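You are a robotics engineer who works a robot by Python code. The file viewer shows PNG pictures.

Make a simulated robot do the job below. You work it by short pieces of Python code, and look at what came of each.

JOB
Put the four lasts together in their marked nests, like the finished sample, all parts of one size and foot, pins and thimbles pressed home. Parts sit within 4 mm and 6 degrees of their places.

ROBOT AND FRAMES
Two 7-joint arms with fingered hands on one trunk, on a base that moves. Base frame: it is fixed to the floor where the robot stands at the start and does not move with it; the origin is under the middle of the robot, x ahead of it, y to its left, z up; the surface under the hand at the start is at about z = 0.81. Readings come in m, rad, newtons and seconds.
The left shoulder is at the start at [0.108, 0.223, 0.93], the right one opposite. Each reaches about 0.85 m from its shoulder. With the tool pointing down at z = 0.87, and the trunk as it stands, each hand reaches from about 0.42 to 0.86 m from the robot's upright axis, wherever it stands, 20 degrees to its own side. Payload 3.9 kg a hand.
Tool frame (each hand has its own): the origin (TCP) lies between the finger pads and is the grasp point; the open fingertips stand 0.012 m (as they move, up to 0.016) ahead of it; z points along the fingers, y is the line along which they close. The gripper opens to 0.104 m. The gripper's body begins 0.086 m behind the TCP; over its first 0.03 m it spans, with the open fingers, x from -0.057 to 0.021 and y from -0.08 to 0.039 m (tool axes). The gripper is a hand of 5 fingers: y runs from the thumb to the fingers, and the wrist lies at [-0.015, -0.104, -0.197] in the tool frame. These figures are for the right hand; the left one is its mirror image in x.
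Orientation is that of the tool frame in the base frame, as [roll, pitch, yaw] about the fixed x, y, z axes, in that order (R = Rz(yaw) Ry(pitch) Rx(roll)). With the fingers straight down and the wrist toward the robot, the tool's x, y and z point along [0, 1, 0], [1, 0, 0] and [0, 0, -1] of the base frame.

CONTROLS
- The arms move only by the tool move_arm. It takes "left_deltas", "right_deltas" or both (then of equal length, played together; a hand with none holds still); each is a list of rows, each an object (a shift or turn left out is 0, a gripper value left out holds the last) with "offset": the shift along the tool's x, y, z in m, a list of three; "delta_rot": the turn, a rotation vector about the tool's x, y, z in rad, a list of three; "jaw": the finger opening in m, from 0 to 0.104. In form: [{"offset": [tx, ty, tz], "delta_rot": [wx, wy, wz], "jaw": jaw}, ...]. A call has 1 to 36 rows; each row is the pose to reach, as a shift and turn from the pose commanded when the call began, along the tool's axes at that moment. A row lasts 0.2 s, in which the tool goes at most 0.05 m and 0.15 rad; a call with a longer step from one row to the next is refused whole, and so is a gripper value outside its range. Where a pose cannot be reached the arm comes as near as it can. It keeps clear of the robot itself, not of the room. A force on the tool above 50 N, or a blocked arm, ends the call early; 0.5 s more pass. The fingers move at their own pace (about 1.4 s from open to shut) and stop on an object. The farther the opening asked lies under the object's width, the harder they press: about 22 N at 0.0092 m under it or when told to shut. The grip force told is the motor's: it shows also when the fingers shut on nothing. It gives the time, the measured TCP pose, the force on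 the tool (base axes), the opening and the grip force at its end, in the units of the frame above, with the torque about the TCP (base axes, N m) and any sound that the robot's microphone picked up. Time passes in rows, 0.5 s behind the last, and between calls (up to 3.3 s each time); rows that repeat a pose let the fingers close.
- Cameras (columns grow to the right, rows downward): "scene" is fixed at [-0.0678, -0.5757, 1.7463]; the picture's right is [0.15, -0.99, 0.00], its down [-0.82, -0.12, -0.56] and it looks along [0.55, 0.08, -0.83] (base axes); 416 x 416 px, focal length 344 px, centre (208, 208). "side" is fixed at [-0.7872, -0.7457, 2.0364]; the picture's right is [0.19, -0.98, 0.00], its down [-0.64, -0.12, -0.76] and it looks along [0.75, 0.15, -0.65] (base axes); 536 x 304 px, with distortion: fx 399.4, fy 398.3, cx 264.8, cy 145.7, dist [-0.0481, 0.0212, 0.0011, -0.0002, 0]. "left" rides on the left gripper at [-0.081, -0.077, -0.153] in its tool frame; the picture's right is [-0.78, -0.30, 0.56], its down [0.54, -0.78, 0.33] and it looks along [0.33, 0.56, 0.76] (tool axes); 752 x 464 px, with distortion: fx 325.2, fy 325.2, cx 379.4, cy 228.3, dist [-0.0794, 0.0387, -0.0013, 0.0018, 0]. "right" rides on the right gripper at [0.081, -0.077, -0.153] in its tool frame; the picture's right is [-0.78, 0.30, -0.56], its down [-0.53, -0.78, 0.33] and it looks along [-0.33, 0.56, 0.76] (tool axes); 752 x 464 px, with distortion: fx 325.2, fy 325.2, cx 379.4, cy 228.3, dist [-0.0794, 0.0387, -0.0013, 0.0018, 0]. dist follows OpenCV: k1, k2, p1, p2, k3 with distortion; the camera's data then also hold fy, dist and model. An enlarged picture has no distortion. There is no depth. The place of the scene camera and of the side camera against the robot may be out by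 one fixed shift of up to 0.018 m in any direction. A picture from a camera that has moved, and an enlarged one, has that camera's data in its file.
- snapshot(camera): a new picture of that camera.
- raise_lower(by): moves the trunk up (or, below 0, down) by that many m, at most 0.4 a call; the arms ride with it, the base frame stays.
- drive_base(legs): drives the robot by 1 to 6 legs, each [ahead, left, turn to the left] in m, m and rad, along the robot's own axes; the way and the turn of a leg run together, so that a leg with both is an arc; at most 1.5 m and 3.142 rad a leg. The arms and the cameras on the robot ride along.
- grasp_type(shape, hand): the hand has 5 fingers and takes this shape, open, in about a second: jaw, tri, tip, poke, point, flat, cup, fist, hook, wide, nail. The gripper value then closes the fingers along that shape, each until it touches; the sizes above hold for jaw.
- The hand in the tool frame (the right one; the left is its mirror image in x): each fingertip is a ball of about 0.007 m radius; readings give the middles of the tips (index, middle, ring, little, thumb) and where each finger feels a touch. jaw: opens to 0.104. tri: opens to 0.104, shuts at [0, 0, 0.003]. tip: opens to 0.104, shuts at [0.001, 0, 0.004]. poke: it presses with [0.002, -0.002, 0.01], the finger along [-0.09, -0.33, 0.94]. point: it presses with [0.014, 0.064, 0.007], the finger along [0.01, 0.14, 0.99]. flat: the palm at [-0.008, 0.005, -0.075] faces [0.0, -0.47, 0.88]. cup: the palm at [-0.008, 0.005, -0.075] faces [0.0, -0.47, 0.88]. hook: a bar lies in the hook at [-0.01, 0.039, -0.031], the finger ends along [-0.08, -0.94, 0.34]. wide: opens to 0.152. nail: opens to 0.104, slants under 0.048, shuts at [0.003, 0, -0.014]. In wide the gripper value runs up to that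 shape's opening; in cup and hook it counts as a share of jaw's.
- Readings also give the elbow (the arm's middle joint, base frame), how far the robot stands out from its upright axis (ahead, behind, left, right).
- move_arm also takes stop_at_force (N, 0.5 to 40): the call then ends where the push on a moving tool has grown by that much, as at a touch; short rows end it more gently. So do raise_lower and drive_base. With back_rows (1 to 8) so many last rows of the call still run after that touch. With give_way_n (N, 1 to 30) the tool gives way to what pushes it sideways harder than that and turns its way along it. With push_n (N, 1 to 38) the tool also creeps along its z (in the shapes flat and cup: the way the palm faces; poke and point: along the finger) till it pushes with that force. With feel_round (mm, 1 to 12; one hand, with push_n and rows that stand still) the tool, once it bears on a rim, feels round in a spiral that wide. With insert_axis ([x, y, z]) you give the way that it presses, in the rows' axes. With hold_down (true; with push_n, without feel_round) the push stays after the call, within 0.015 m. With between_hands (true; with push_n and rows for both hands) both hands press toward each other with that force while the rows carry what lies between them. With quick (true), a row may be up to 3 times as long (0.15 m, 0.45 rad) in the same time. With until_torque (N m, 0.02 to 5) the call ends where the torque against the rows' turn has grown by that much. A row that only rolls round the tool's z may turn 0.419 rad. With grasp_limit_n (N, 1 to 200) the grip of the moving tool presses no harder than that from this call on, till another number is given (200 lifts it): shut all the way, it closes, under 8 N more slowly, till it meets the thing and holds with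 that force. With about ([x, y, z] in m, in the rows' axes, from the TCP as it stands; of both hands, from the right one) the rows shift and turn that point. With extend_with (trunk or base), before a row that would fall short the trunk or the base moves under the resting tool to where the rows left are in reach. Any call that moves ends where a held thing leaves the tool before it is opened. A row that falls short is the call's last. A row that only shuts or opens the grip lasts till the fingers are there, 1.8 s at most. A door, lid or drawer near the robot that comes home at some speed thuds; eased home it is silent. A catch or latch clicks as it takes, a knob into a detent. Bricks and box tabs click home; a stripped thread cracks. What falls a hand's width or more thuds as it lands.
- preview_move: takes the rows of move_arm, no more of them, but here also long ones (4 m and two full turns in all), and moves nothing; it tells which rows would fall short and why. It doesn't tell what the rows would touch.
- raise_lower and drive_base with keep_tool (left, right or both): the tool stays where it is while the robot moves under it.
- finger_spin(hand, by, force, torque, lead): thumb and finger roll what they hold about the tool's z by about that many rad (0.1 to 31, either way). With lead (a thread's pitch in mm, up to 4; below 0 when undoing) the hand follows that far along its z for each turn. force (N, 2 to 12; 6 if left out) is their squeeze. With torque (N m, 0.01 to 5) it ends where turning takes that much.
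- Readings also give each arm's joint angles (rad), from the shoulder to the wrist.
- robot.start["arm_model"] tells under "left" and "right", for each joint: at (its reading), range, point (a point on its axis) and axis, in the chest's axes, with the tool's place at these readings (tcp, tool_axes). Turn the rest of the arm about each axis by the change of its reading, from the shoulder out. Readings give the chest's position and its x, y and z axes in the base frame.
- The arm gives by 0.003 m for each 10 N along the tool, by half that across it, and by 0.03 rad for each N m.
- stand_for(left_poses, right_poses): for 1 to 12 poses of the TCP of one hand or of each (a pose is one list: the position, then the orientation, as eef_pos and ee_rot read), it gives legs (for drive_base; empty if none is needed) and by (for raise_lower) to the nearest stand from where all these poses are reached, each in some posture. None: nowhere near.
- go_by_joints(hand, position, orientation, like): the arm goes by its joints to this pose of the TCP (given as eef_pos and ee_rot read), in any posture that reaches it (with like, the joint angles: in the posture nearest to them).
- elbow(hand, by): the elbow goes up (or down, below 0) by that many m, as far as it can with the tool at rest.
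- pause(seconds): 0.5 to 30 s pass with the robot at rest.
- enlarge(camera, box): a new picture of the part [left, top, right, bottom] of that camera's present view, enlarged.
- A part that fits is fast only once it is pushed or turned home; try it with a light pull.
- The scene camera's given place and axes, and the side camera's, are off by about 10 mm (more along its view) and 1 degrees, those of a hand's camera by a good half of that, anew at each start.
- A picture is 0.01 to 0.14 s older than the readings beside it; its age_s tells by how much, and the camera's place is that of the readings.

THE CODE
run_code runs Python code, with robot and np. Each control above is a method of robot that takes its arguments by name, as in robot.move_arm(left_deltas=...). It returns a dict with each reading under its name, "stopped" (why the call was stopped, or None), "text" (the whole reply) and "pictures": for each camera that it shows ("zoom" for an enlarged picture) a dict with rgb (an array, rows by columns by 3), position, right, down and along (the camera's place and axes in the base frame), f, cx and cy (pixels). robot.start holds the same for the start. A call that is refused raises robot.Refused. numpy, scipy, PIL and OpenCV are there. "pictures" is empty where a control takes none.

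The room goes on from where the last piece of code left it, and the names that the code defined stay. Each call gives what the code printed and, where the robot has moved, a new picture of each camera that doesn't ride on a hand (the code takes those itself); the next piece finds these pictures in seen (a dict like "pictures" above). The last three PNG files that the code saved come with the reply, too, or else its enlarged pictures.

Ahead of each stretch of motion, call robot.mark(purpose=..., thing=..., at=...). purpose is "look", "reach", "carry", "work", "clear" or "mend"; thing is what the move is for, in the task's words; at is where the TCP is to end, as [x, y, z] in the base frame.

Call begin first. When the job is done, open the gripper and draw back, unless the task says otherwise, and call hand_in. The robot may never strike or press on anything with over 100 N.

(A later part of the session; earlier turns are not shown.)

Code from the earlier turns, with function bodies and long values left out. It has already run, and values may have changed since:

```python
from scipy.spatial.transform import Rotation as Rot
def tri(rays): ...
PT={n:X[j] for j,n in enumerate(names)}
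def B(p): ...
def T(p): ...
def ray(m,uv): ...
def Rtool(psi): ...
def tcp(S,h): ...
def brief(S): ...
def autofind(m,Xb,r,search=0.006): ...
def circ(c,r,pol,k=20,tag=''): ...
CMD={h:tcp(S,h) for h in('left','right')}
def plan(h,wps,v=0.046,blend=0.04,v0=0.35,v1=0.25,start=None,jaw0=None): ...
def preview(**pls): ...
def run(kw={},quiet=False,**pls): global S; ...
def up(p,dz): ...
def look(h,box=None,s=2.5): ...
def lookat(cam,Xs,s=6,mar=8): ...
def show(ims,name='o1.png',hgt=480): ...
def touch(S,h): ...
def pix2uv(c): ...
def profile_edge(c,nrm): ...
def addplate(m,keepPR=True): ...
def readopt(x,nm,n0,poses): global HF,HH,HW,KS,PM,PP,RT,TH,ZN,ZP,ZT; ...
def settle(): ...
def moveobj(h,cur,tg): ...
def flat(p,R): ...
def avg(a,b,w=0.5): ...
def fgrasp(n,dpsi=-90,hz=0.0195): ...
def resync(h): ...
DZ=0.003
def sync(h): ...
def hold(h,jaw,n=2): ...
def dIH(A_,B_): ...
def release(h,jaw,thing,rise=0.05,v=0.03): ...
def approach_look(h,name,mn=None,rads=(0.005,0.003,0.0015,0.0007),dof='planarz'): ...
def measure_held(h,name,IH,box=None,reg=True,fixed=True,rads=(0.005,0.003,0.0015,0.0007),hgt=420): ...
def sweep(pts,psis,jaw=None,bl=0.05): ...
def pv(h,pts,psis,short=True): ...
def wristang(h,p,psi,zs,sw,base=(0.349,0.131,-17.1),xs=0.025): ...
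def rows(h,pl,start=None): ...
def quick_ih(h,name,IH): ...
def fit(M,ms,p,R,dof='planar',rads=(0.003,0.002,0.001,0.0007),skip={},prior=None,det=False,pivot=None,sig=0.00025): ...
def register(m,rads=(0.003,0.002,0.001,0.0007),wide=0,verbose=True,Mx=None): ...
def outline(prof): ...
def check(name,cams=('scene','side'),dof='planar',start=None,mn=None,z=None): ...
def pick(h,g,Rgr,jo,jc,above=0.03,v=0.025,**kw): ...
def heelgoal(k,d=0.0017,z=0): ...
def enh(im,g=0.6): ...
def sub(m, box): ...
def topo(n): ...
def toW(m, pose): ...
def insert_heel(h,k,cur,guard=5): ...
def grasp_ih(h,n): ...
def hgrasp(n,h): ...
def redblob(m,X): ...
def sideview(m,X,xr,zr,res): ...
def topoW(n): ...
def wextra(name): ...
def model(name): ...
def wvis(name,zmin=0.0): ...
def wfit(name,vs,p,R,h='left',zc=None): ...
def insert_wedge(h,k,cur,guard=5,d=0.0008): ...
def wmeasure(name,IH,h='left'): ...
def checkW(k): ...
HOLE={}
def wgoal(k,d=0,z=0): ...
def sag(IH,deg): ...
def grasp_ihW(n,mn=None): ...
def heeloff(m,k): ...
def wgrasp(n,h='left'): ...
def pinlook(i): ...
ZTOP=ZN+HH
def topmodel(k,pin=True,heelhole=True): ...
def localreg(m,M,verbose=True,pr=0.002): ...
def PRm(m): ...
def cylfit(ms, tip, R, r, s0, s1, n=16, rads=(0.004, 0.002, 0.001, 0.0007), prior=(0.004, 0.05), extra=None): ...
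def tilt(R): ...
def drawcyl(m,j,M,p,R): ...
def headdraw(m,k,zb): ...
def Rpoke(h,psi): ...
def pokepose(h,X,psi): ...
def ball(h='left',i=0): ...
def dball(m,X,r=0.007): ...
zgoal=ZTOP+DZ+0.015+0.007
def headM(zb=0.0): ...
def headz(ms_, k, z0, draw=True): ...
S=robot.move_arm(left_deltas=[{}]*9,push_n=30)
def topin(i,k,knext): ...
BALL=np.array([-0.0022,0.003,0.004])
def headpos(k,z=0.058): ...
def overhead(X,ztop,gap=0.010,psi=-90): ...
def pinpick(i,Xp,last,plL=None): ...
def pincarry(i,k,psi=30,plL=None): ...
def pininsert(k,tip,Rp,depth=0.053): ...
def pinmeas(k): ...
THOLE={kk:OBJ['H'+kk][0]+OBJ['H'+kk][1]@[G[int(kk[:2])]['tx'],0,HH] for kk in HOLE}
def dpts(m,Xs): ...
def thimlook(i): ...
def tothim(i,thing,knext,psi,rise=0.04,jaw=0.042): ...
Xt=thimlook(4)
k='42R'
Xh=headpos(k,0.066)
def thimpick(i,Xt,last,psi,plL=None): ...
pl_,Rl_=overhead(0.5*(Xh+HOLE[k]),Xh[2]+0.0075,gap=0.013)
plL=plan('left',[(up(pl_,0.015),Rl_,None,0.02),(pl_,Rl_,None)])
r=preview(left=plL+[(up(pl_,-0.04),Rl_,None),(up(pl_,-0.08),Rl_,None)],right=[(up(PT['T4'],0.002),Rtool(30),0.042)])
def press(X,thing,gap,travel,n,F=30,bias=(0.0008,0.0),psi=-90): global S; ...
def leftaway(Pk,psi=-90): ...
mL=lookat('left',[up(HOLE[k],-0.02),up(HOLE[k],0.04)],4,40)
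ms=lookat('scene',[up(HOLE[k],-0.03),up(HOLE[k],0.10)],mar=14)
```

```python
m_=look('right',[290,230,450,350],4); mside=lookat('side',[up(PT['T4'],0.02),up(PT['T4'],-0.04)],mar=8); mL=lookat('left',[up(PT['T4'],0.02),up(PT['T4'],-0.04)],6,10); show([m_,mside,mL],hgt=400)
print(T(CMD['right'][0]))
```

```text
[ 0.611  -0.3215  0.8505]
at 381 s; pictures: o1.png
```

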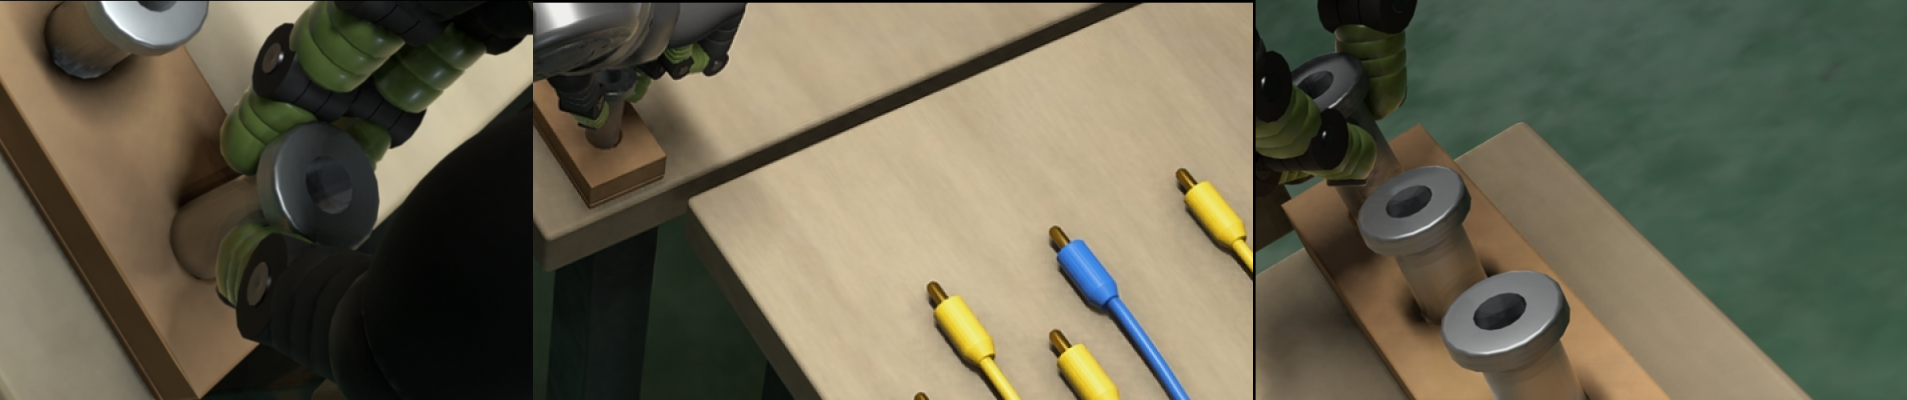

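```python
def thimcarry(k,psi=30,plL=None,zh=0.998):
    p0,R0=CMD['right']; tc=np.array([t for t in S['right_touch'] if t is not None]); off=np.zeros(3)
    if len(tc)==3: off[:2]=np.linalg.lstsq(np.c_[2*tc[:,:2],np.ones(3)],(tc[:,:2]**2).sum(1),rcond=None)[0][:2]*0.5
    R=Rtool(psi); pe=np.r_[THOLE[k][:2],zh]-R@off; a_=T(p0); b_=T(pe)
    robot.mark(purpose='carry',thing='thimble for last '+k[:2]+' '+k[2],at=pe.tolist())
    a=plan('right',[(up(p0,0.026),R0,0.0)],v=0.018,v1=1.0)
    b=plan('right',[(up(p0,0.075),R0,0.0,0.03),(B([a_[0]+0.01,min(a_[1]+0.06,-0.165),1.02]),Rtool(psi),0.0,0.04),(up(pe,0.02),R,0.0,0.018),(pe,R,0.0)],start=a[-1][:2],v0=0.7,v=0.044)
    kw=dict(right=a+b)
    if plL: kw['left']=plL
    r=preview(**kw)
    if 'every row' in r['text']: run(**kw); touch(S,'right'); sync('left')
k='42R'; thimcarry(k,30,leftaway(B([0.75,0.16,1.05])))
settle(); Xs=[up(THOLE[k],-0.012),up(THOLE[k],0.07),up(HOLE[k],0.0)]; mR=lookat('right',Xs,4,40); mL=lookat('left',Xs,5,25); show([mR,mL],hgt=600)
```

```text
preview {'right': 12, 'left': 12} every row is in reach
left fingertips at the last pose, as now bent (base frame): [[0.581, -0.493, 1.037], [0.606, -0.493, 1.082], [0.62, -0.503, 1.087], [0.631, -0.511, 1.092], [0.595, -0.482, 1.078]]
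right fingertips at the last pose, as now bent (base frame): [[0.356, -0.582, 0.993], [0.351, -0.598, 0.993], [0.331, -0.608, 1.061], [0.325, -0.618, 1.066], [0.333, -0.581, 0.994]]
right rows 12 err mm [ 1.8  0.  -2.5] mrad [ 2.5 -0.4 -1.4]
left rows 12 err mm [-2.1  0.5 -9.4] mrad [ 0.  -2.1  3.4]
t 384.3 stopped None base [0.349 0.131] -17.1 chest z 1.2458
  left [0.7479 0.1605 1.0406] psi -88.9 z [-0.087 -0.33  -0.94 ] w 0.0 gf 0.1 F [-0.3 -0.  -0.5] M [0.03 0.02 0.04] q [ 1.41  1.22 -1.57  2.07  2.13 -0.65 -0.75] el [0.64 0.59 1.23]
  right [ 0.6757 -0.0832  0.9955] psi 29.9 z [ 0.     0.003 -1.   ] w 0.0103 gf 13.3 F [ 0.1 -0.5 -0.6] M [-0.03  0.01 -0.02] q [ 1.31  0.97 -1.46  2.25  1.07 -1.    0.55] el [ 0.41 -0.39  1.2 ]
  > right_touch: [[0.0032, 0.0076, 0.0023], [-0.0052, 0.0069, 0.0033], -, -, [-0.0011, -0.0064, 0.0017]]
  > left joints allow a turn about the tool's z of: [2.967, -0.175]
  > right joints allow a turn about the tool's z of: [2.269, -3.665]
right w 0.0103 gf 13.3 tips [[0.0079, 0.0097, 0.0029], [-0.0086, 0.0103, 0.0046], [-0.0255, -0.0039, -0.0644], [-0.0372, -0.0046, -0.0699], [-0.0008, -0.0122, 0.0019]]
at 384 s; pictures: scene, side, o1.png
```

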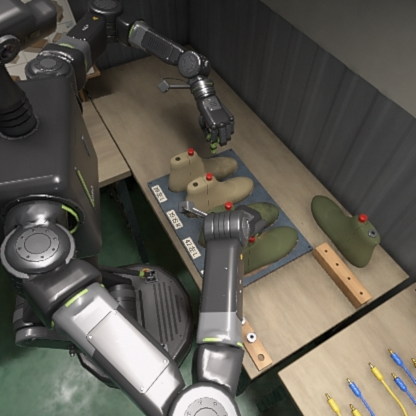

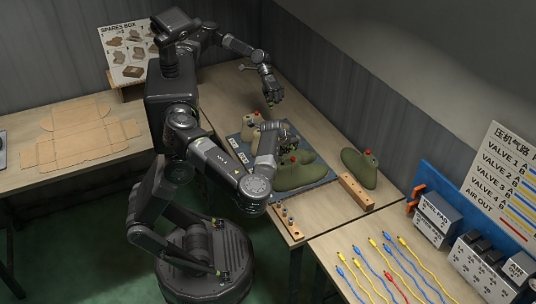

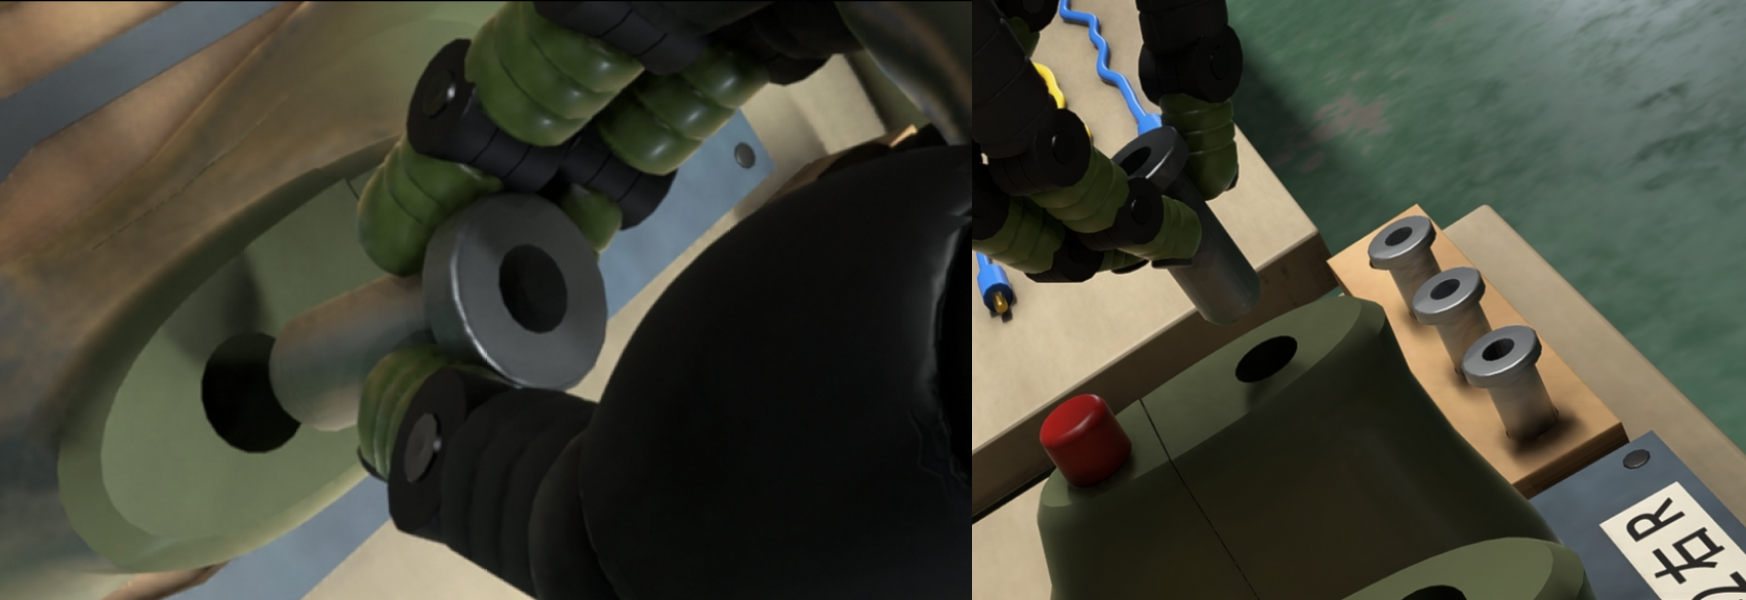

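```python
vsT=[localreg(m,topmodel(k,pin=False)) for m in (mR,mL)]
sc=[m['rgb'].shape[0]/600 for m in (mR,mL)]; wR=int(mR['rgb'].shape[1]/sc[0])
top=tri([ray(vsT[0],np.array([533,288])*sc[0]),ray(vsT[1],np.array([1137-wR,158])*sc[1])]); bot=tri([ray(vsT[0],np.array([318,372])*sc[0]),ray(vsT[1],np.array([1228-wR,298])*sc[1])])
print((T(top)-T(THOLE[k]))*1000,(T(bot)-T(THOLE[k]))*1000,np.linalg.norm(top-bot))
def Rz_to(z):
    z=z/np.linalg.norm(z); ax=np.cross([0,0,1.],z); s=np.linalg.norm(ax); return Rot.from_rotvec(ax/max(s,1e-9)*np.arcsin(s)).as_matrix()
LT=0.043
def thimfit(vs,top,R,rb=0.00775):
    ex=circ([0,0,LT],0.00475,-1,24,'bore')
    tp,R,info,M,sk=cylfit(vs,top-R@[0,0,LT],R,rb,0.004,0.026,n=14,rads=(0.002,0.0012,0.0007),prior=(0.003,0.06),extra=ex); return tp,R,info,M+ex
tp,Rt_,info,M=thimfit(vsT,top,Rz_to(top-bot)); print((T(tp)-T(THOLE[k]))*1000,tilt(Rt_),info)
Mx=M+circ([0,0,0],0.00775,0,30,'b')+circ([0,0,LT],0.01175,0,40,'f')
show([drawcyl(m,j,Mx,tp,Rt_) for j,m in enumerate(vsT)],hgt=640)
```

```text
right shift [-0.3  1.6  0.1] [(48, 49)]
   left shift [-0.1  2.1 -1.6] [(58, 62)]
[ 2.6793  0.3692 62.4244] [-0.1473 -0.0891 19.229 ] 0.043290197538567006
[-0.3243  0.2082 18.8449] [ 5.3452 -0.1369] [(25, 42), (39, 41)]
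at 384 s; pictures: o1.png
```

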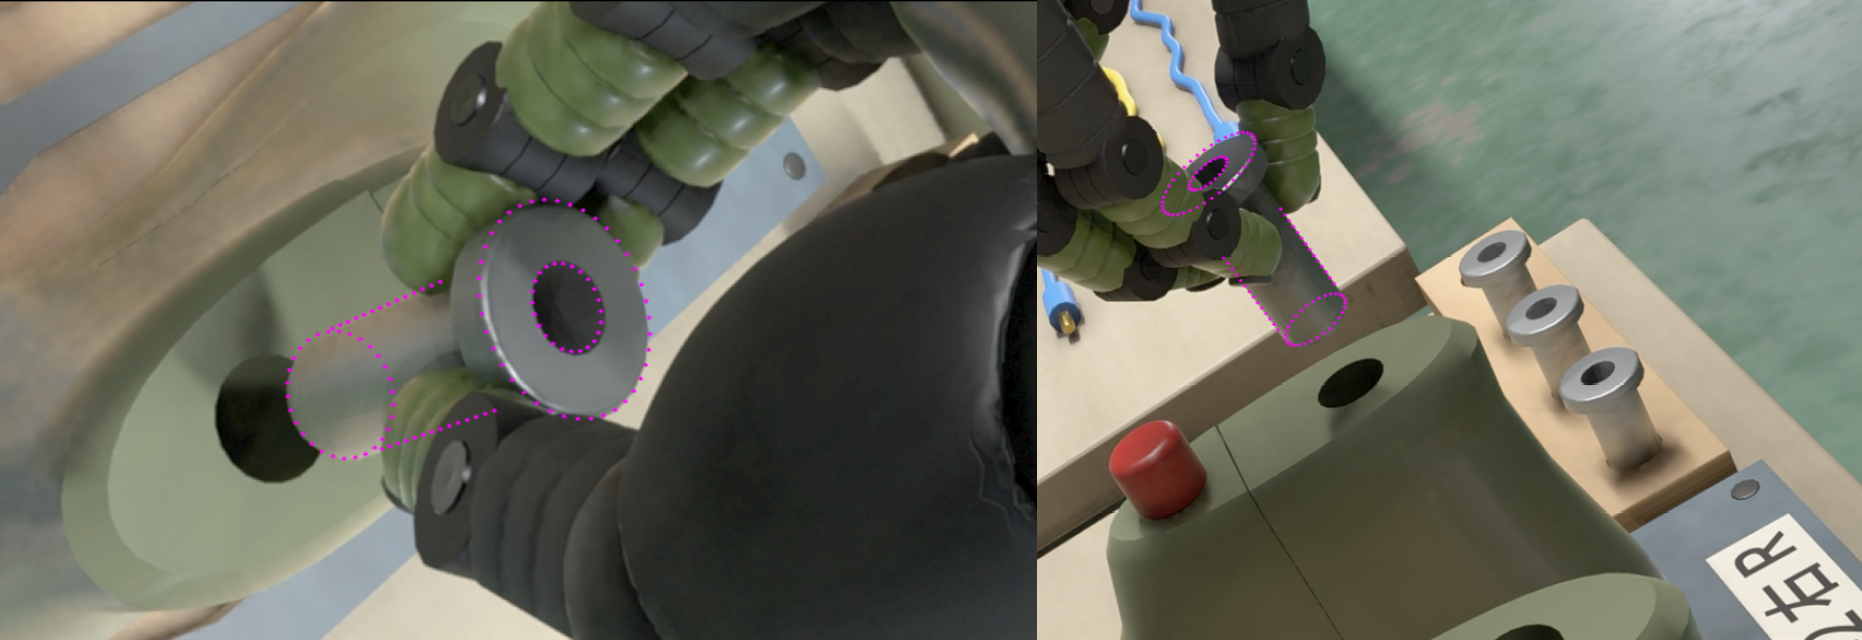

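```python
def thiminsert(k,tp,Rt_,depth=0.016):
    h0=tp[2]-ZTOP; p0,R0=CMD['right']; z0=tcp(S,'right')[0][2]
    p1,R1=moveobj('right',(tp,Rz_to(Rt_[:,2])),(np.r_[THOLE[k][:2],tp[2]],np.eye(3)))
    robot.mark(purpose='carry',thing='thimble for last '+k[:2]+' '+k[2],at=up(p1,-h0-depth).tolist())
    Rm_=Rot.from_rotvec(0.5*Rot.from_matrix(R1@R0.T).as_rotvec()).as_matrix()@R0
    ds=list(np.arange(0.004,h0-0.003,0.004))+list(np.arange(h0-0.002,h0+0.004,0.003)); ds+=list(np.linspace(ds[-1],h0+depth,5)[1:])
    pl=[(up(0.5*(p0+p1),-0.001),Rm_,0.0)]+[(up(p1,-d),R1,0.0) for d in ds]
    run(dict(stop_at_force=5),right=pl); touch(S,'right'); d=z0-tcp(S,'right')[0][2]; print('depth',d-h0)
    settle(); Xs=[up(THOLE[k],-0.012),up(THOLE[k],0.05),up(HOLE[k],0.0)]; show([lookat('right',Xs,4,40),lookat('left',Xs,5,25)],hgt=520); return d-h0
zz=Rt_[:,2]*0.65+0.35*(top-bot)/np.linalg.norm(top-bot)
thiminsert(k,tp,Rz_to(zz))
```

```text
right rows 11 err mm [ 0.7 -2.  16.6] mrad [ 8.4  1.3 -0.8]
t 386.3 stopped stopped in row 7 (right hand): the force on the tool changed by as much as was asked; the commanded pose now lies on the row's line, as far along as the tool got base [0.349 0.131] -17.1 chest z 1.2458
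  left [0.7479 0.1605 1.0405] psi -88.9 z [-0.087 -0.33  -0.94 ] w 0.0 gf 0.2 F [ 0.2  0.3 -0.1] M [-0.02  0.03 -0.03] q [ 1.41  1.22 -1.57  2.07  2.13 -0.65 -0.75] el [0.64 0.59 1.23]
  right [ 0.6718 -0.0855  0.9796] psi 30.0 z [ 0.082  0.01  -0.997] w 0.0109 gf 13.2 F [-1.1 -0.6  0.2] M [-0.01  0.01  0.  ] q [ 1.22  1.01 -1.47  2.3   0.89 -0.92  0.59] el [ 0.39 -0.39  1.18]
  > right_touch: [[0.004, 0.0071, 0.0015], [-0.0065, 0.0063, 0.0032], -, -, [-0.0005, -0.0065, 0.0024]]
  > right joints allow a turn about the tool's z of: [2.094, -3.665]
  > stopped in row 7 (right hand): the force on the tool changed by as much as was asked; the commanded pose now lies on the row's line, as far along as the tool got
right w 0.0109 gf 13.2 tips [[0.0079, 0.0097, 0.0029], [-0.0098, 0.0108, 0.0023], [-0.0255, -0.0039, -0.0644], [-0.0372, -0.0046, -0.0699], [-0.0008, -0.0122, 0.0019]]
depth -0.0029185140324526904
at 386 s; pictures: scene, side, o1.png
```

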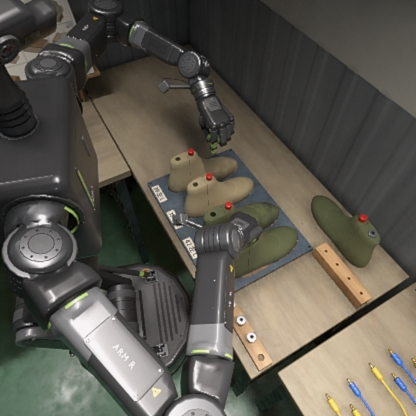

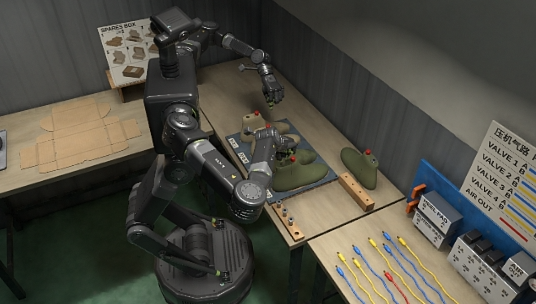

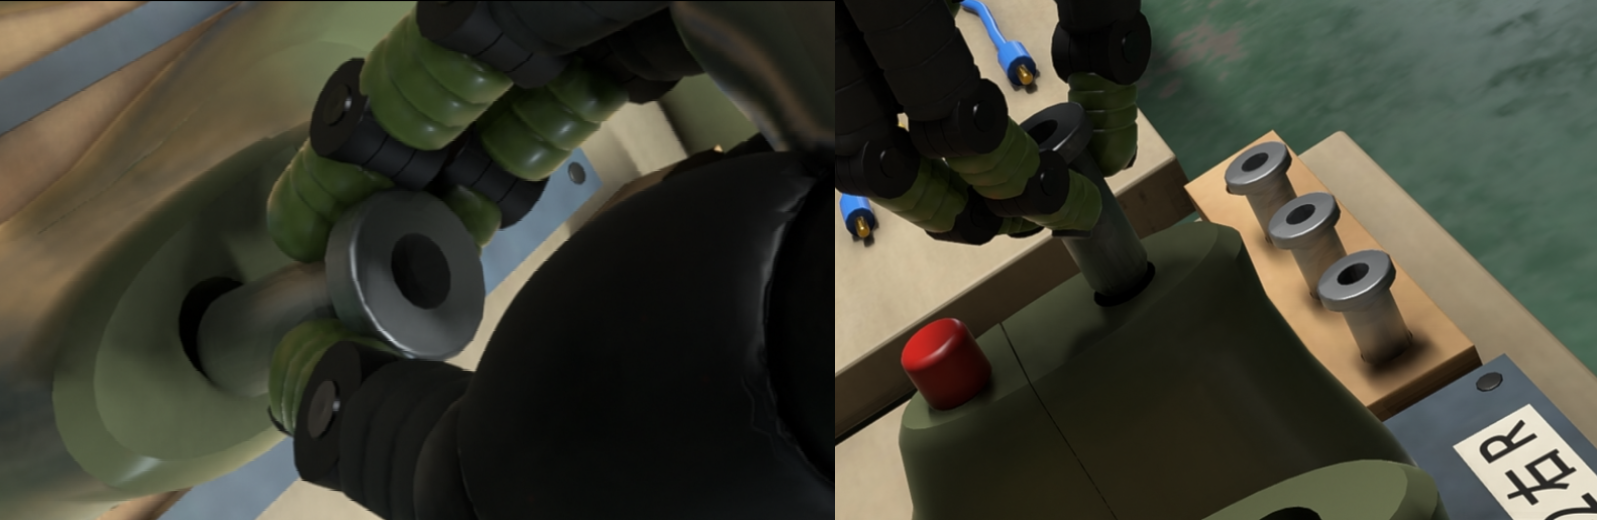

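```python
pm0=np.array([0,0,0.]); 
def thimviews(k):
    Xs=[up(THOLE[k],-0.012),up(THOLE[k],0.06),up(HOLE[k],0.0)]
    return [localreg(m,topmodel(k,pin=False)) for m in (lookat('right',Xs,5,30),lookat('left',Xs,6,20))]
def thimfit(vs,tp,R,rb=0.00775,s1=0.022,draw=True,prior=(0.003,0.06)):
    ex=circ([0,0,LT],0.00475,-1,32,'bore')
    tp,R,info,M,sk=cylfit(vs,tp,R,rb,0.004,s1,n=14,rads=(0.002,0.0012,0.0007),prior=prior,extra=ex)
    print('bottom off',(T(tp)-T(THOLE[k]))*1000,'tilt',tilt(R),info)
    Mx=M+ex+circ([0,0,0],0.00775,0,30,'b')+circ([0,0,LT-0.001],0.01175,0,40,'f')
    if draw: show([drawcyl(m,j,Mx,tp,R) for j,m in enumerate(vs)],hgt=600)
    return tp,R
tcp0=vsT[0]['tcp']; loc=(tcp0[1].T@(tp-tcp0[0]),tcp0[1].T@Rz_to(zz)); print('in hand',loc[0])
vsT=thimviews(k); pm,Rm=tcp(S,'right'); print((T(pm+Rm@loc[0])-T(THOLE[k]))*1000)
tp2,Rt2=thimfit(vsT,pm+Rm@loc[0],Rm@loc[1])
```

```text
in hand [ 0.0014 -0.0013  0.035 ]
   right shift [-0.2  1.  -1.2] [(40, 46)]
   left shift [-0.3  2.1 -1.4] [(40, 44)]
[-1.361  -1.8068  2.9243]
bottom off [-0.3589 -2.7377  2.247 ] tilt [-0.1142  0.3638] [(34, 49), (41, 45)]
at 386 s; pictures: o1.png
```

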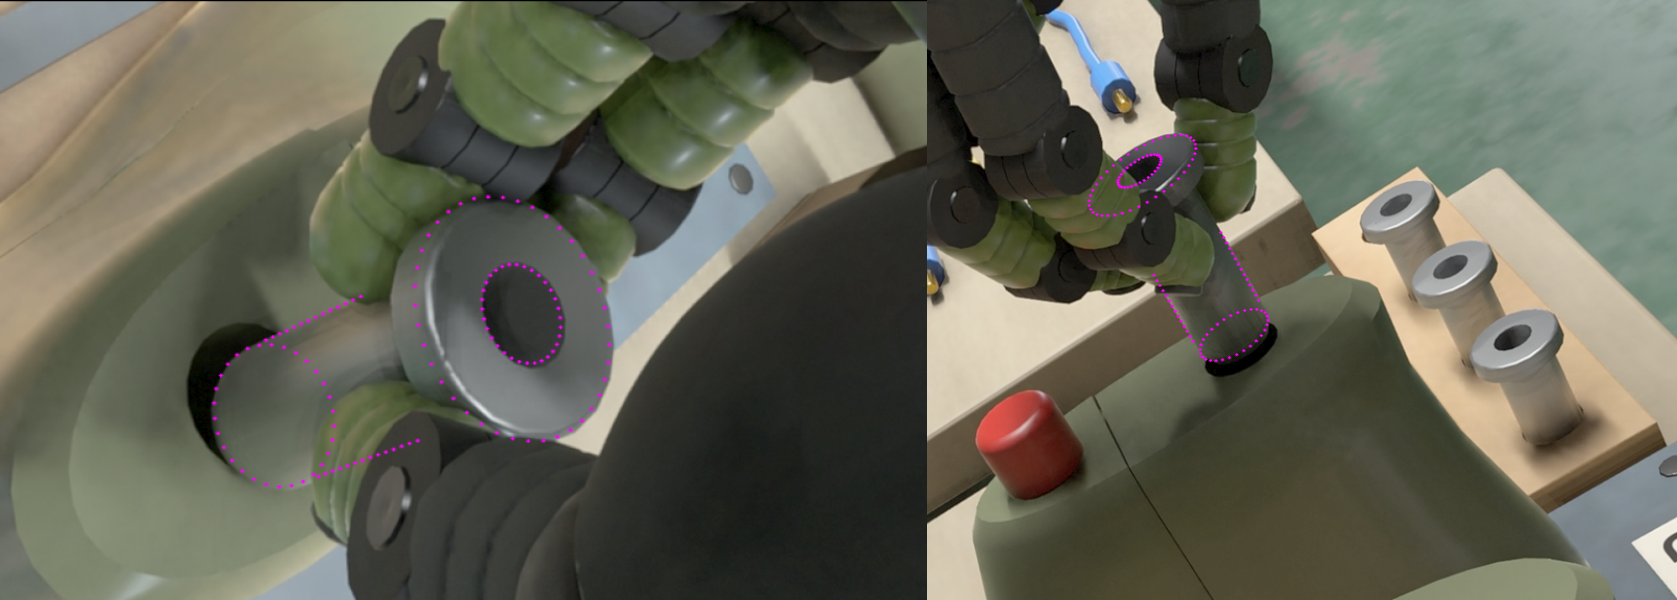

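```python
def thimdown(k,tp,depth=0.016,gain=1.0):
    h0=tp[2]-ZTOP; p0,R0=CMD['right']; z0=tcp(S,'right')[0][2]; p1=p0+np.r_[(THOLE[k]-tp)[:2]*gain,0]
    robot.mark(purpose='carry',thing='thimble for last '+k[:2]+' '+k[2],at=up(p1,-h0-depth).tolist())
    ds=[0,max(0,h0-0.002),h0+0.0005,h0+0.003]; ds+=list(np.linspace(ds[-1],h0+depth,5)[1:])
    pl=[(up(p1,-d),R0,0.0) for d in ds]; r=robot.preview_move(right_deltas=rows('right',pl)); print(r['text'].split('\n')[0])
    run(dict(stop_at_force=5),right=pl); touch(S,'right'); d=z0-tcp(S,'right')[0][2]; print('depth',d-h0)
    settle(); Xs=[up(THOLE[k],-0.012),up(THOLE[k],0.05),up(HOLE[k],0.0)]; show([lookat('right',Xs,4,40),lookat('left',Xs,5,25)],hgt=520); return d-h0
thimdown(k,tp2)
```

```text
every row is in reach
right rows 8 err mm [ 0.3  0.8 -0.2] mrad [0. 0. 0.]
t 388.3 stopped None base [0.349 0.131] -17.1 chest z 1.2458
  left [0.7478 0.1605 1.0405] psi -88.9 z [-0.087 -0.33  -0.94 ] w 0.0 gf 0.0 F [-0.2  0.5  0.3] M [-0.    0.03  0.01] q [ 1.41  1.22 -1.57  2.07  2.13 -0.65 -0.75] el [0.64 0.59 1.23]
  right [ 0.6725 -0.082   0.9612] psi 30.0 z [ 0.082  0.01  -0.997] w 0.0109 gf 13.3 F [-0.1 -0.7 -0.1] M [-0.02  0.02  0.03] q [ 1.18  1.   -1.48  2.28  0.83 -0.9   0.6 ] el [ 0.39 -0.39  1.17]
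  > right_touch: [[0.0042, 0.007, 0.0006], [-0.007, 0.0067, 0.0035], -, -, [-0.0024, -0.0077, 0.0024]]
  > right joints allow a turn about the tool's z of: [2.094, -3.665]
right w 0.0109 gf 13.3 tips [[0.0079, 0.0097, 0.0029], [-0.0098, 0.0108, 0.0023], [-0.0255, -0.0039, -0.0644], [-0.0372, -0.0046, -0.0699], [-0.0008, -0.0122, 0.0019]]
depth 0.016179354278098246
at 388 s; pictures: scene, side, o1.png
```

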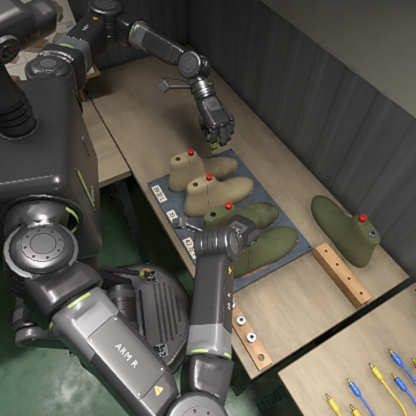

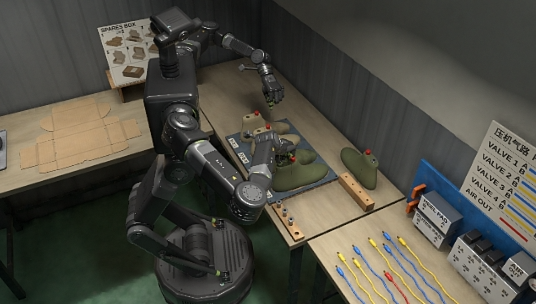

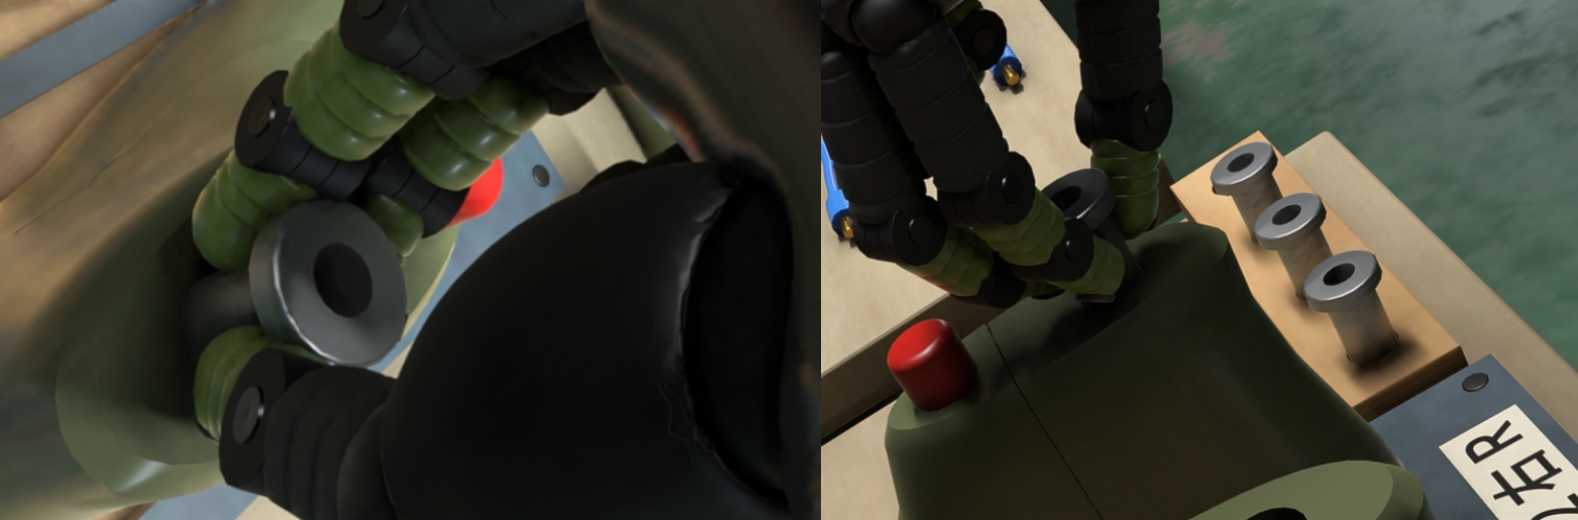

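```python
def tothim(i,thing,knext,psi,rise=0.05,jaw=0.034):
    pr,Rr=CMD['right']; hov=np.r_[PT['T%d'%i][:2],0.885]; a=T(pr); b=T(hov)
    robot.mark(purpose='clear',thing=thing,at=up(pr,0.026).tolist())
    run(quiet=True,right=[(pr,Rr,jaw),(up(pr,0.001),Rr,jaw),(up(pr,0.005),Rr,jaw),(up(pr,0.014),Rr,jaw),(up(pr,0.026),Rr,jaw)])
    if S['stopped']: brief(S); return
    robot.mark(purpose='reach',thing='thimble for last '+knext[:2]+' '+knext[2],at=hov.tolist())
    pl=plan('right',[(up(pr,rise),Rr,0.044,0.02),(B([b[0]+0.005,min(b[1]+0.03,-0.185),1.0]),Rtool(psi),0.044,0.05),(up(hov,0.04),Rtool(psi),0.044,0.03),(hov,Rtool(psi),0.044)],v0=0.7)
    r=preview(right=pl)
    if 'every row' in r['text']: run(right=pl)
def thimtop(k,z=0.025):
    Xs=[up(THOLE[k],-0.012),up(THOLE[k],0.04),up(HOLE[k],0.0)]
    vs=[localreg(m,topmodel(k,pin=False,heelhole=False),pr=0.0015) for m in (lookat('left',Xs,6,20),lookat('scene',Xs,mar=12))]
    best=[]
    for zz_ in np.arange(0.004,0.034,0.002):
        f=[autofind(m,up(THOLE[k],zz_),0.00475,0.002) for m in vs]
        if all(a is not None for a in f): best.append((f[0][1]+f[1][1],tri([ray(m,a[0]) for m,a in zip(vs,f)])))
    X=max(best,key=lambda a:a[0])[1] if best else up(THOLE[k],z); print('thimble top off hole',(T(X)-T(THOLE[k]))*1000,len(best))
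    show([dpts(m,[X]) for m in vs],'o2.png',hgt=380); return X
tothim(3,'thimble for last 42 R','42L',25); Xt=thimlook(3); Xh=thimtop('42R')
```

```text
preview {'right': 9} every row is in reach
right fingertips at the last pose, as now bent (base frame): [[0.181, -0.655, 0.881], [0.173, -0.671, 0.881], [0.138, -0.67, 0.94], [0.132, -0.68, 0.947], [0.134, -0.64, 0.882]]
right rows 9 err mm [-0.1  0.7 -1.2] mrad [-0.7  1.4  7.9]
t 393.6 stopped None base [0.349 0.131] -17.1 chest z 1.2461
  left [0.7472 0.1612 1.0403] psi -88.9 z [-0.086 -0.33  -0.94 ] w 0.0 gf 0.1 F [-0.2  0.8  0.1] M [-0.    0.03 -0.01] q [ 1.41  1.22 -1.57  2.07  2.13 -0.65 -0.75] el [0.64 0.59 1.23]
  right [ 0.611  -0.2735  0.8838] psi 25.5 z [-0.001 -0.001 -1.   ] w 0.0418 gf 0.1 F [0.3 0.7 0.9] M [ 0.01 -0.02  0.02] q [ 1.02  1.42 -1.52  2.    1.37 -0.52 -0.17] el [ 0.26 -0.41  1.21]
  > right joints allow a turn about the tool's z of: [0.0, 0.0]
thimble by hand cam [ 0.6102 -0.2738  0.8472] world [ 0.6111 -0.2742  0.8457] 0.6863161325454712
   left shift [-0.6  0.9 -0.9] [(32, 36)]
   scene shift [-0.1  0.   0.3] [(33, 33)]
thimble top off hole [-0.1129  0.3982  6.2465] 3
at 394 s; pictures: scene, side, o1.png, o2.png
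```

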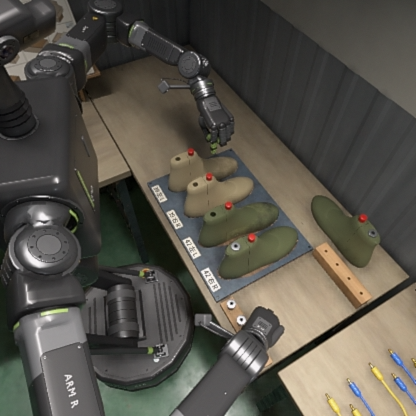

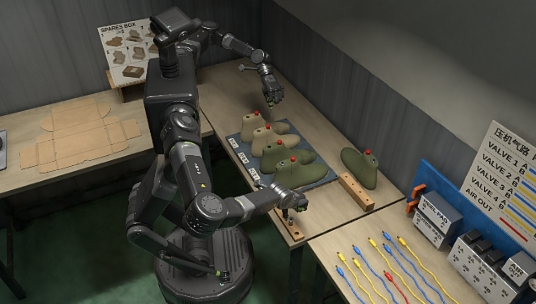

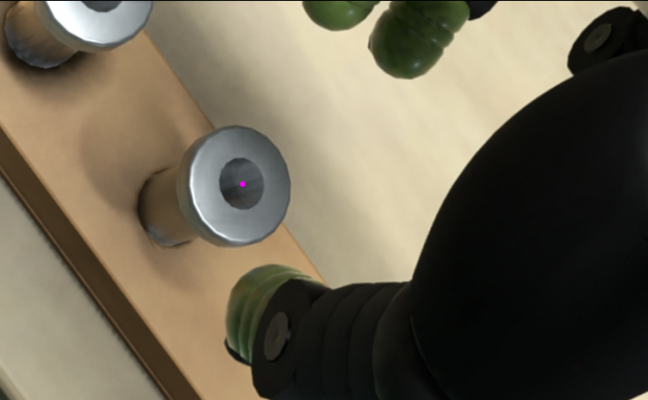

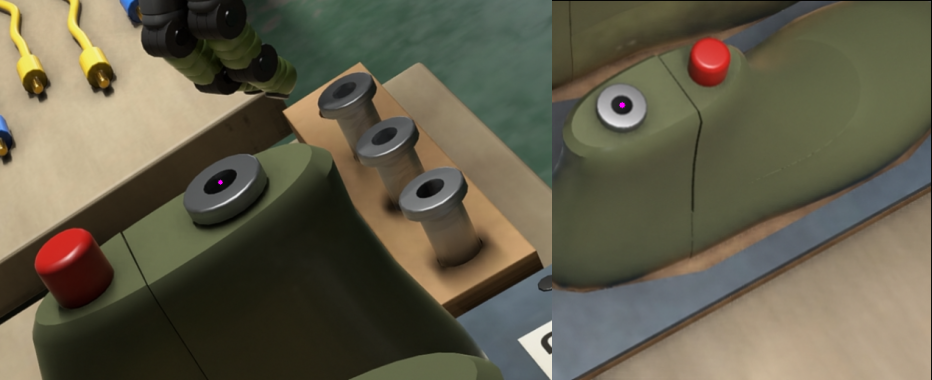

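```python
def thimpick(i,Xt,last,psi,plL=None):
    R=Rtool(psi); g=np.r_[0.5*(Xt[:2]+PT['T%d'%i][:2]),0.838]; e=tcp(S,'right')[0]-CMD['right'][0]; gc=g-0.7*e-R@[0,-0.0005,0]
    robot.mark(purpose='reach',thing='thimble for last '+last,at=g.tolist())
    pl=plan('right',[(up(gc,0.02),R,0.044),(gc,R,0.044)],v=0.025,blend=0.015)+[(gc,R,0.044)]+[(gc,R,0.0)]*7
    kw=dict(right=pl)
    if plL: kw['left']=plL
    run(dict(grasp_limit_n=13),**kw); touch(S,'right')
def overthim(k,Xh):
    pl_,Rl_=overhead(THOLE[k],Xh[2]-0.002,gap=0.012); return pl_,Rl_,plan('left',[(up(pl_,0.035),Rl_,None,0.03),(pl_,Rl_,None)])
k='42R'; pl_,Rl_,plL=overthim(k,Xh); print(len(plL))
r=preview(left=plL+[(up(pl_,-0.025),Rl_,None)],right=[(up(PT['T3'],-0.008),Rtool(25),0.042)])
if 'every row' in r['text']:
    thimpick(3,Xt,'42 L',25,plL); print('ball',T(ball())-T(Xh))
    settle(); m_=look('right',[260,200,480,380],3); mL=lookat('left',[up(THOLE[k],-0.02),up(THOLE[k],0.04),up(HOLE[k],0.02)],3,50); ms=lookat('scene',[up(THOLE[k],-0.02),up(THOLE[k],0.08)],mar=14); show([m_,mL,ms],hgt=420)
```

```text
9
preview {'left': 10, 'right': 10} every row is in reach
left fingertips at the last pose, as now bent (base frame): [[0.348, -0.583, 0.943], [0.374, -0.583, 0.987], [0.389, -0.593, 0.992], [0.399, -0.601, 0.997], [0.363, -0.573, 0.983]]
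right fingertips at the last pose, as now bent (base frame): [[0.186, -0.657, 0.834], [0.178, -0.673, 0.834], [0.138, -0.671, 0.893], [0.131, -0.679, 0.9], [0.129, -0.638, 0.835]]
right rows 12 err mm [ 1.5 -0.7 -0.5] mrad [-1.5  3.3  7.9]
left rows 12 err mm [ 1.7 -1.6 -3.1] mrad [ 2.  -1.1  3.2]
t 397.2 stopped None base [0.349 0.131] -17.1 chest z 1.2454
  left [ 0.6785 -0.0803  0.9674] psi -88.9 z [-0.088 -0.328 -0.94 ] w 0.0 gf 0.1 F [-0.2 -0.6 -1. ] M [-0.02 -0.02  0.05] q [ 1.35  0.47 -1.72  1.89  1.05 -0.43  0.39] el [0.75 0.38 1.18]
  right [ 0.6127 -0.2749  0.8383] psi 25.5 z [-0.003 -0.002 -1.   ] w 0.0097 gf 8.6 F [-0.8 -0.4  0.2] M [-0.02 -0.01  0.01] q [ 1.03  1.34 -1.66  1.92  1.3  -0.4  -0.14] el [ 0.28 -0.41  1.2 ]
  > left_mean force: [0.05, -0.11, 0.06]
  > right_mean force: [-0.2, -0.01, 0.33]
  > right_touch: [[0.0052, 0.0071, 0.0015], [-0.0062, 0.0073, 0.0029], -, -, [-0.0013, -0.0072, 0.0036]]
  > left joints allow a turn about the tool's z of: [0.0, -2.618]
  > right joints allow a turn about the tool's z of: [0.0, 0.0]
right w 0.0097 gf 8.6 tips [[0.0085, 0.0096, 0.003], [-0.0092, 0.0102, 0.0045], [-0.0254, -0.0073, -0.0613], [-0.036, -0.0081, -0.0676], [0.0002, -0.012, 0.0035]]
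ball [ 0.001  -0.      0.0176]
at 397 s; pictures: scene, side, o1.png
```

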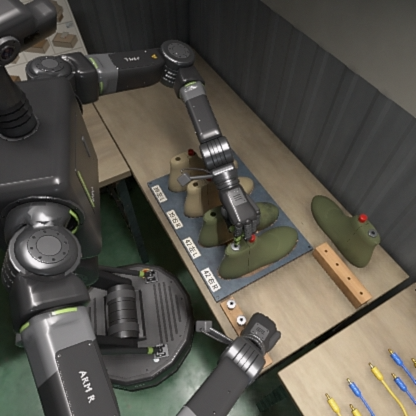

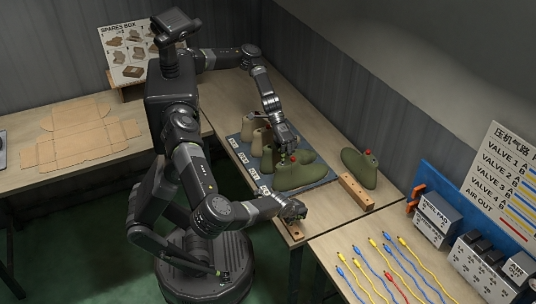

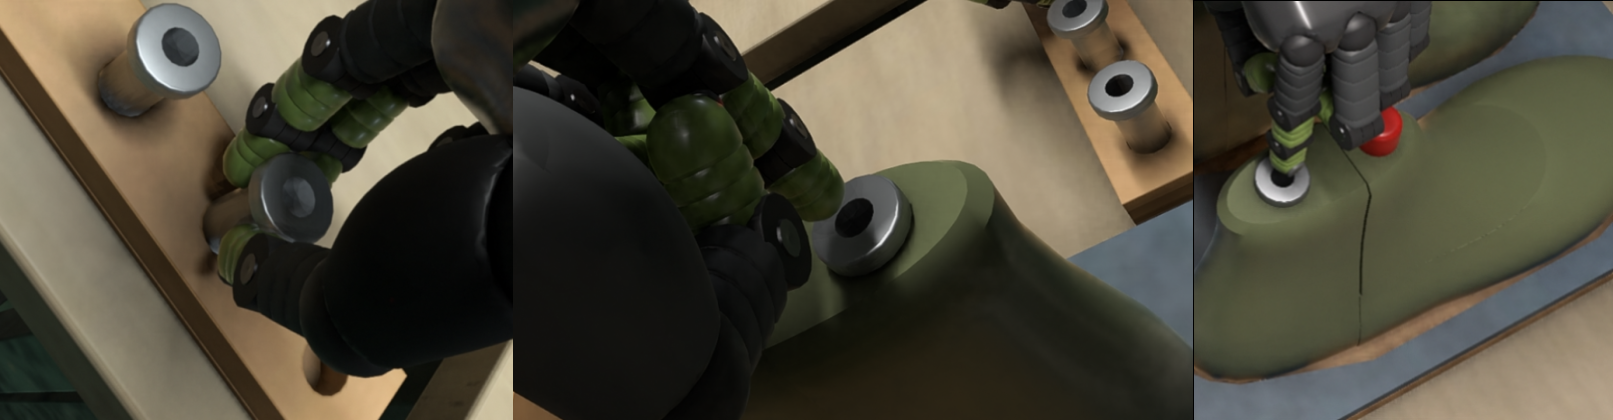

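```python
zth=ZTOP+DZ+0.005+0.0051
press(np.r_[THOLE[k][:2],zth],'thimble for last 42 R',0.009,0.0015,10,bias=(0.0,-0.0005))
settle(); mL=lookat('left',[up(THOLE[k],-0.02),up(THOLE[k],0.03)],4,40); ms=lookat('scene',[up(THOLE[k],-0.03),up(THOLE[k],0.08)],mar=14); show([mL,ms],hgt=480)
```

```text
t 399.5 stopped None base [0.349 0.131] -17.1 chest z 1.2465
  left [ 0.6755 -0.0805  0.9544] psi -89.5 z [-0.089 -0.354 -0.931] w 0.0 gf 0.0 F [ 1.   2.  30.4] M [-0.15  0.09 -0.03] q [ 1.31  0.47 -1.73  1.87  1.03 -0.38  0.36] el [0.74 0.38 1.16]
  right [ 0.6099 -0.2734  0.8403] psi 25.5 z [ 0.004 -0.006 -1.   ] w 0.0083 gf 9.3 F [ 1.8 -0.6  0.7] M [-0.03  0.01 -0.01] q [ 1.03  1.34 -1.66  1.92  1.3  -0.39 -0.14] el [ 0.28 -0.41  1.2 ]
  > left_mean force: [2.67, -0.25, 27.73]
  > left_touch: [[-0.0029, 0.0015, 0.0058], -, -, -, -]
  > right_mean force: [-0.39, -0.9, 0.05]
  > right_touch: [[0.0057, 0.007, 0.001], [-0.0056, 0.0069, 0.0036], -, -, [-0.0012, -0.0063, 0.0025]]
  > left joints allow a turn about the tool's z of: [0.0, -1.92]
  > heard: snap
ball [-0.0007  0.0018 -0.0025]
at 400 s; pictures: scene, side, o1.png
```

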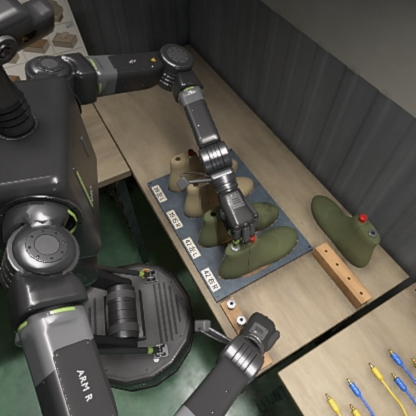

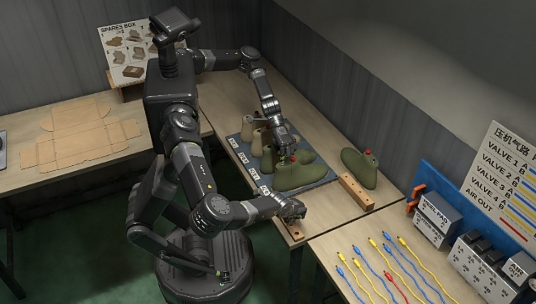

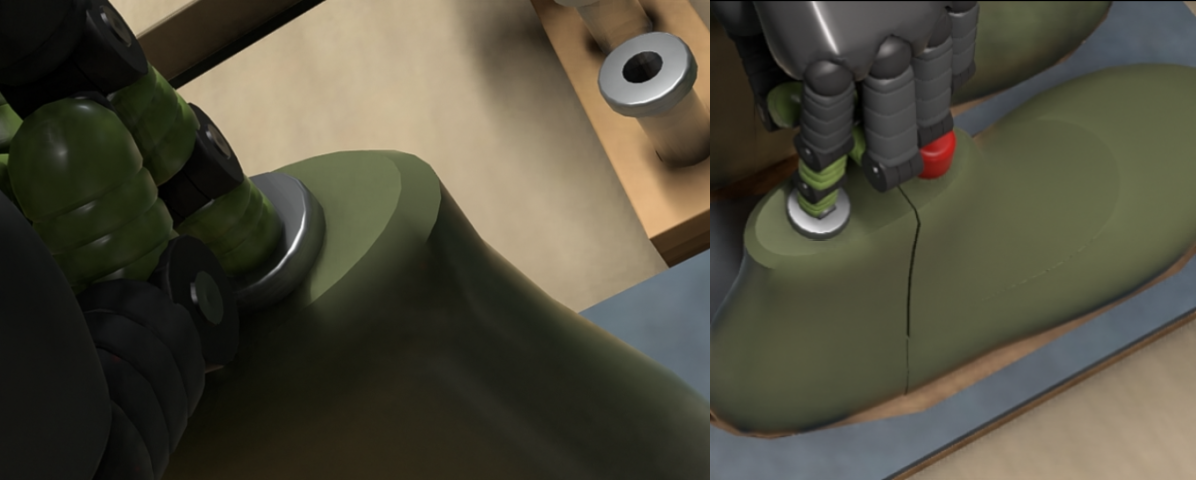

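```python
k='42L'; ok=[]
for psi in (30,40,50):
    p0,R0=CMD['right']; wr=[(up(p0,0.17),R0,0.0),(up(THOLE[k],0.07),Rtool(psi),0.0),(up(THOLE[k],0.018),Rtool(psi),0.0)]
    wl=[(up(tcp(S,'left')[0],0.05),CMD['left'][1],None)]+[(B([0.75,0.275,1.05]),CMD['left'][1],None)]*2
    r=robot.preview_move(right_deltas=rows('right',wr),left_deltas=rows('left',wl)); print(psi,r['text'].split('\n')[0][:250])
    if 'every row' in r['text']: ok.append(psi)
def thimmeas(k):
    settle(); vs=thimviews(k); pm,Rm=tcp(S,'right')
    X0=pm+Rm@[0,0,-0.008]; f=autofind(vs[0],X0,0.00475,0.005)
    if f is not None: P_,d_=ray(vs[0],f[0]); X0=P_+d_*(X0[2]-P_[2])/d_[2]
    tp,R=thimfit(vs,up(X0,-LT),np.eye(3),draw=False,prior=(0.004,0.1)); tp,R=thimfit(vs,tp,R); return tp,R,vs
if ok:
    thimcarry(k,ok[0],leftaway(B([0.75,0.275,1.055])),zh=0.992); tp,Rt_,vsT=thimmeas(k)
```

```text
30 every row is in reach
40 every row is in reach
50 every row is in reach
preview {'right': 14, 'left': 14} every row is in reach
left fingertips at the last pose, as now bent (base frame): [[0.674, -0.425, 1.043], [0.699, -0.425, 1.088], [0.713, -0.435, 1.093], [0.723, -0.443, 1.098], [0.687, -0.415, 1.084]]
right fingertips at the last pose, as now bent (base frame): [[0.449, -0.507, 0.987], [0.443, -0.524, 0.988], [0.423, -0.533, 1.056], [0.418, -0.544, 1.061], [0.425, -0.507, 0.988]]
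right rows 14 err mm [-1.5  1.7 -1.2] mrad [-4.  -3.  -0.4]
left rows 14 err mm [-0.2 -1.2 -8.6] mrad [-4.  -0.  -2.2]
t 403.4 stopped None base [0.349 0.131] -17.1 chest z 1.2454
  left [0.7498 0.2738 1.0464] psi -89.2 z [-0.091 -0.333 -0.938] w 0.0 gf 0.0 F [ 0.1  0.5 -0.4] M [0.01 0.02 0.  ] q [ 1.35  1.5  -1.5   2.02  2.41 -0.89 -1.13] el [0.56 0.64 1.24]
  right [0.6719 0.0347 0.9908] psi 30.0 z [ 0.003 -0.004 -1.   ] w 0.0073 gf 9.4 F [ 0.4  0.2 -0.9] M [ 0.03 -0.01 -0.01] q [ 1.29  0.59 -1.5   2.28  0.83 -1.24  0.91] el [ 0.51 -0.32  1.17]
  > right_touch: [[0.005, 0.0064, 0.0021], [-0.0057, 0.0062, 0.0024], -, -, [-0.0007, -0.0082, 0.0014]]
  > left joints allow a turn about the tool's z of: [2.618, -3.142]
  > right joints allow a turn about the tool's z of: [1.92, -3.84]
right w 0.0073 gf 9.4 tips [[0.009, 0.0085, 0.0041], [-0.0088, 0.01, 0.0038], [-0.0255, -0.0033, -0.066], [-0.0373, -0.0052, -0.071], [0.0003, -0.0126, 0.0021]]
   right shift [-0.8  1.6  2. ] [(45, 47)]
   left shift [-0.5  1.8 -1.4] [(57, 58)]
bottom off [-3.5719  1.7078 14.5914] tilt [4.4694 0.5522] [(26, 48), (15, 43)]
bottom off [-3.5652  1.8538 14.6856] tilt [4.113 0.58 ] [(27, 40), (16, 46)]
at 403 s; pictures: scene, side, o1.png
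```

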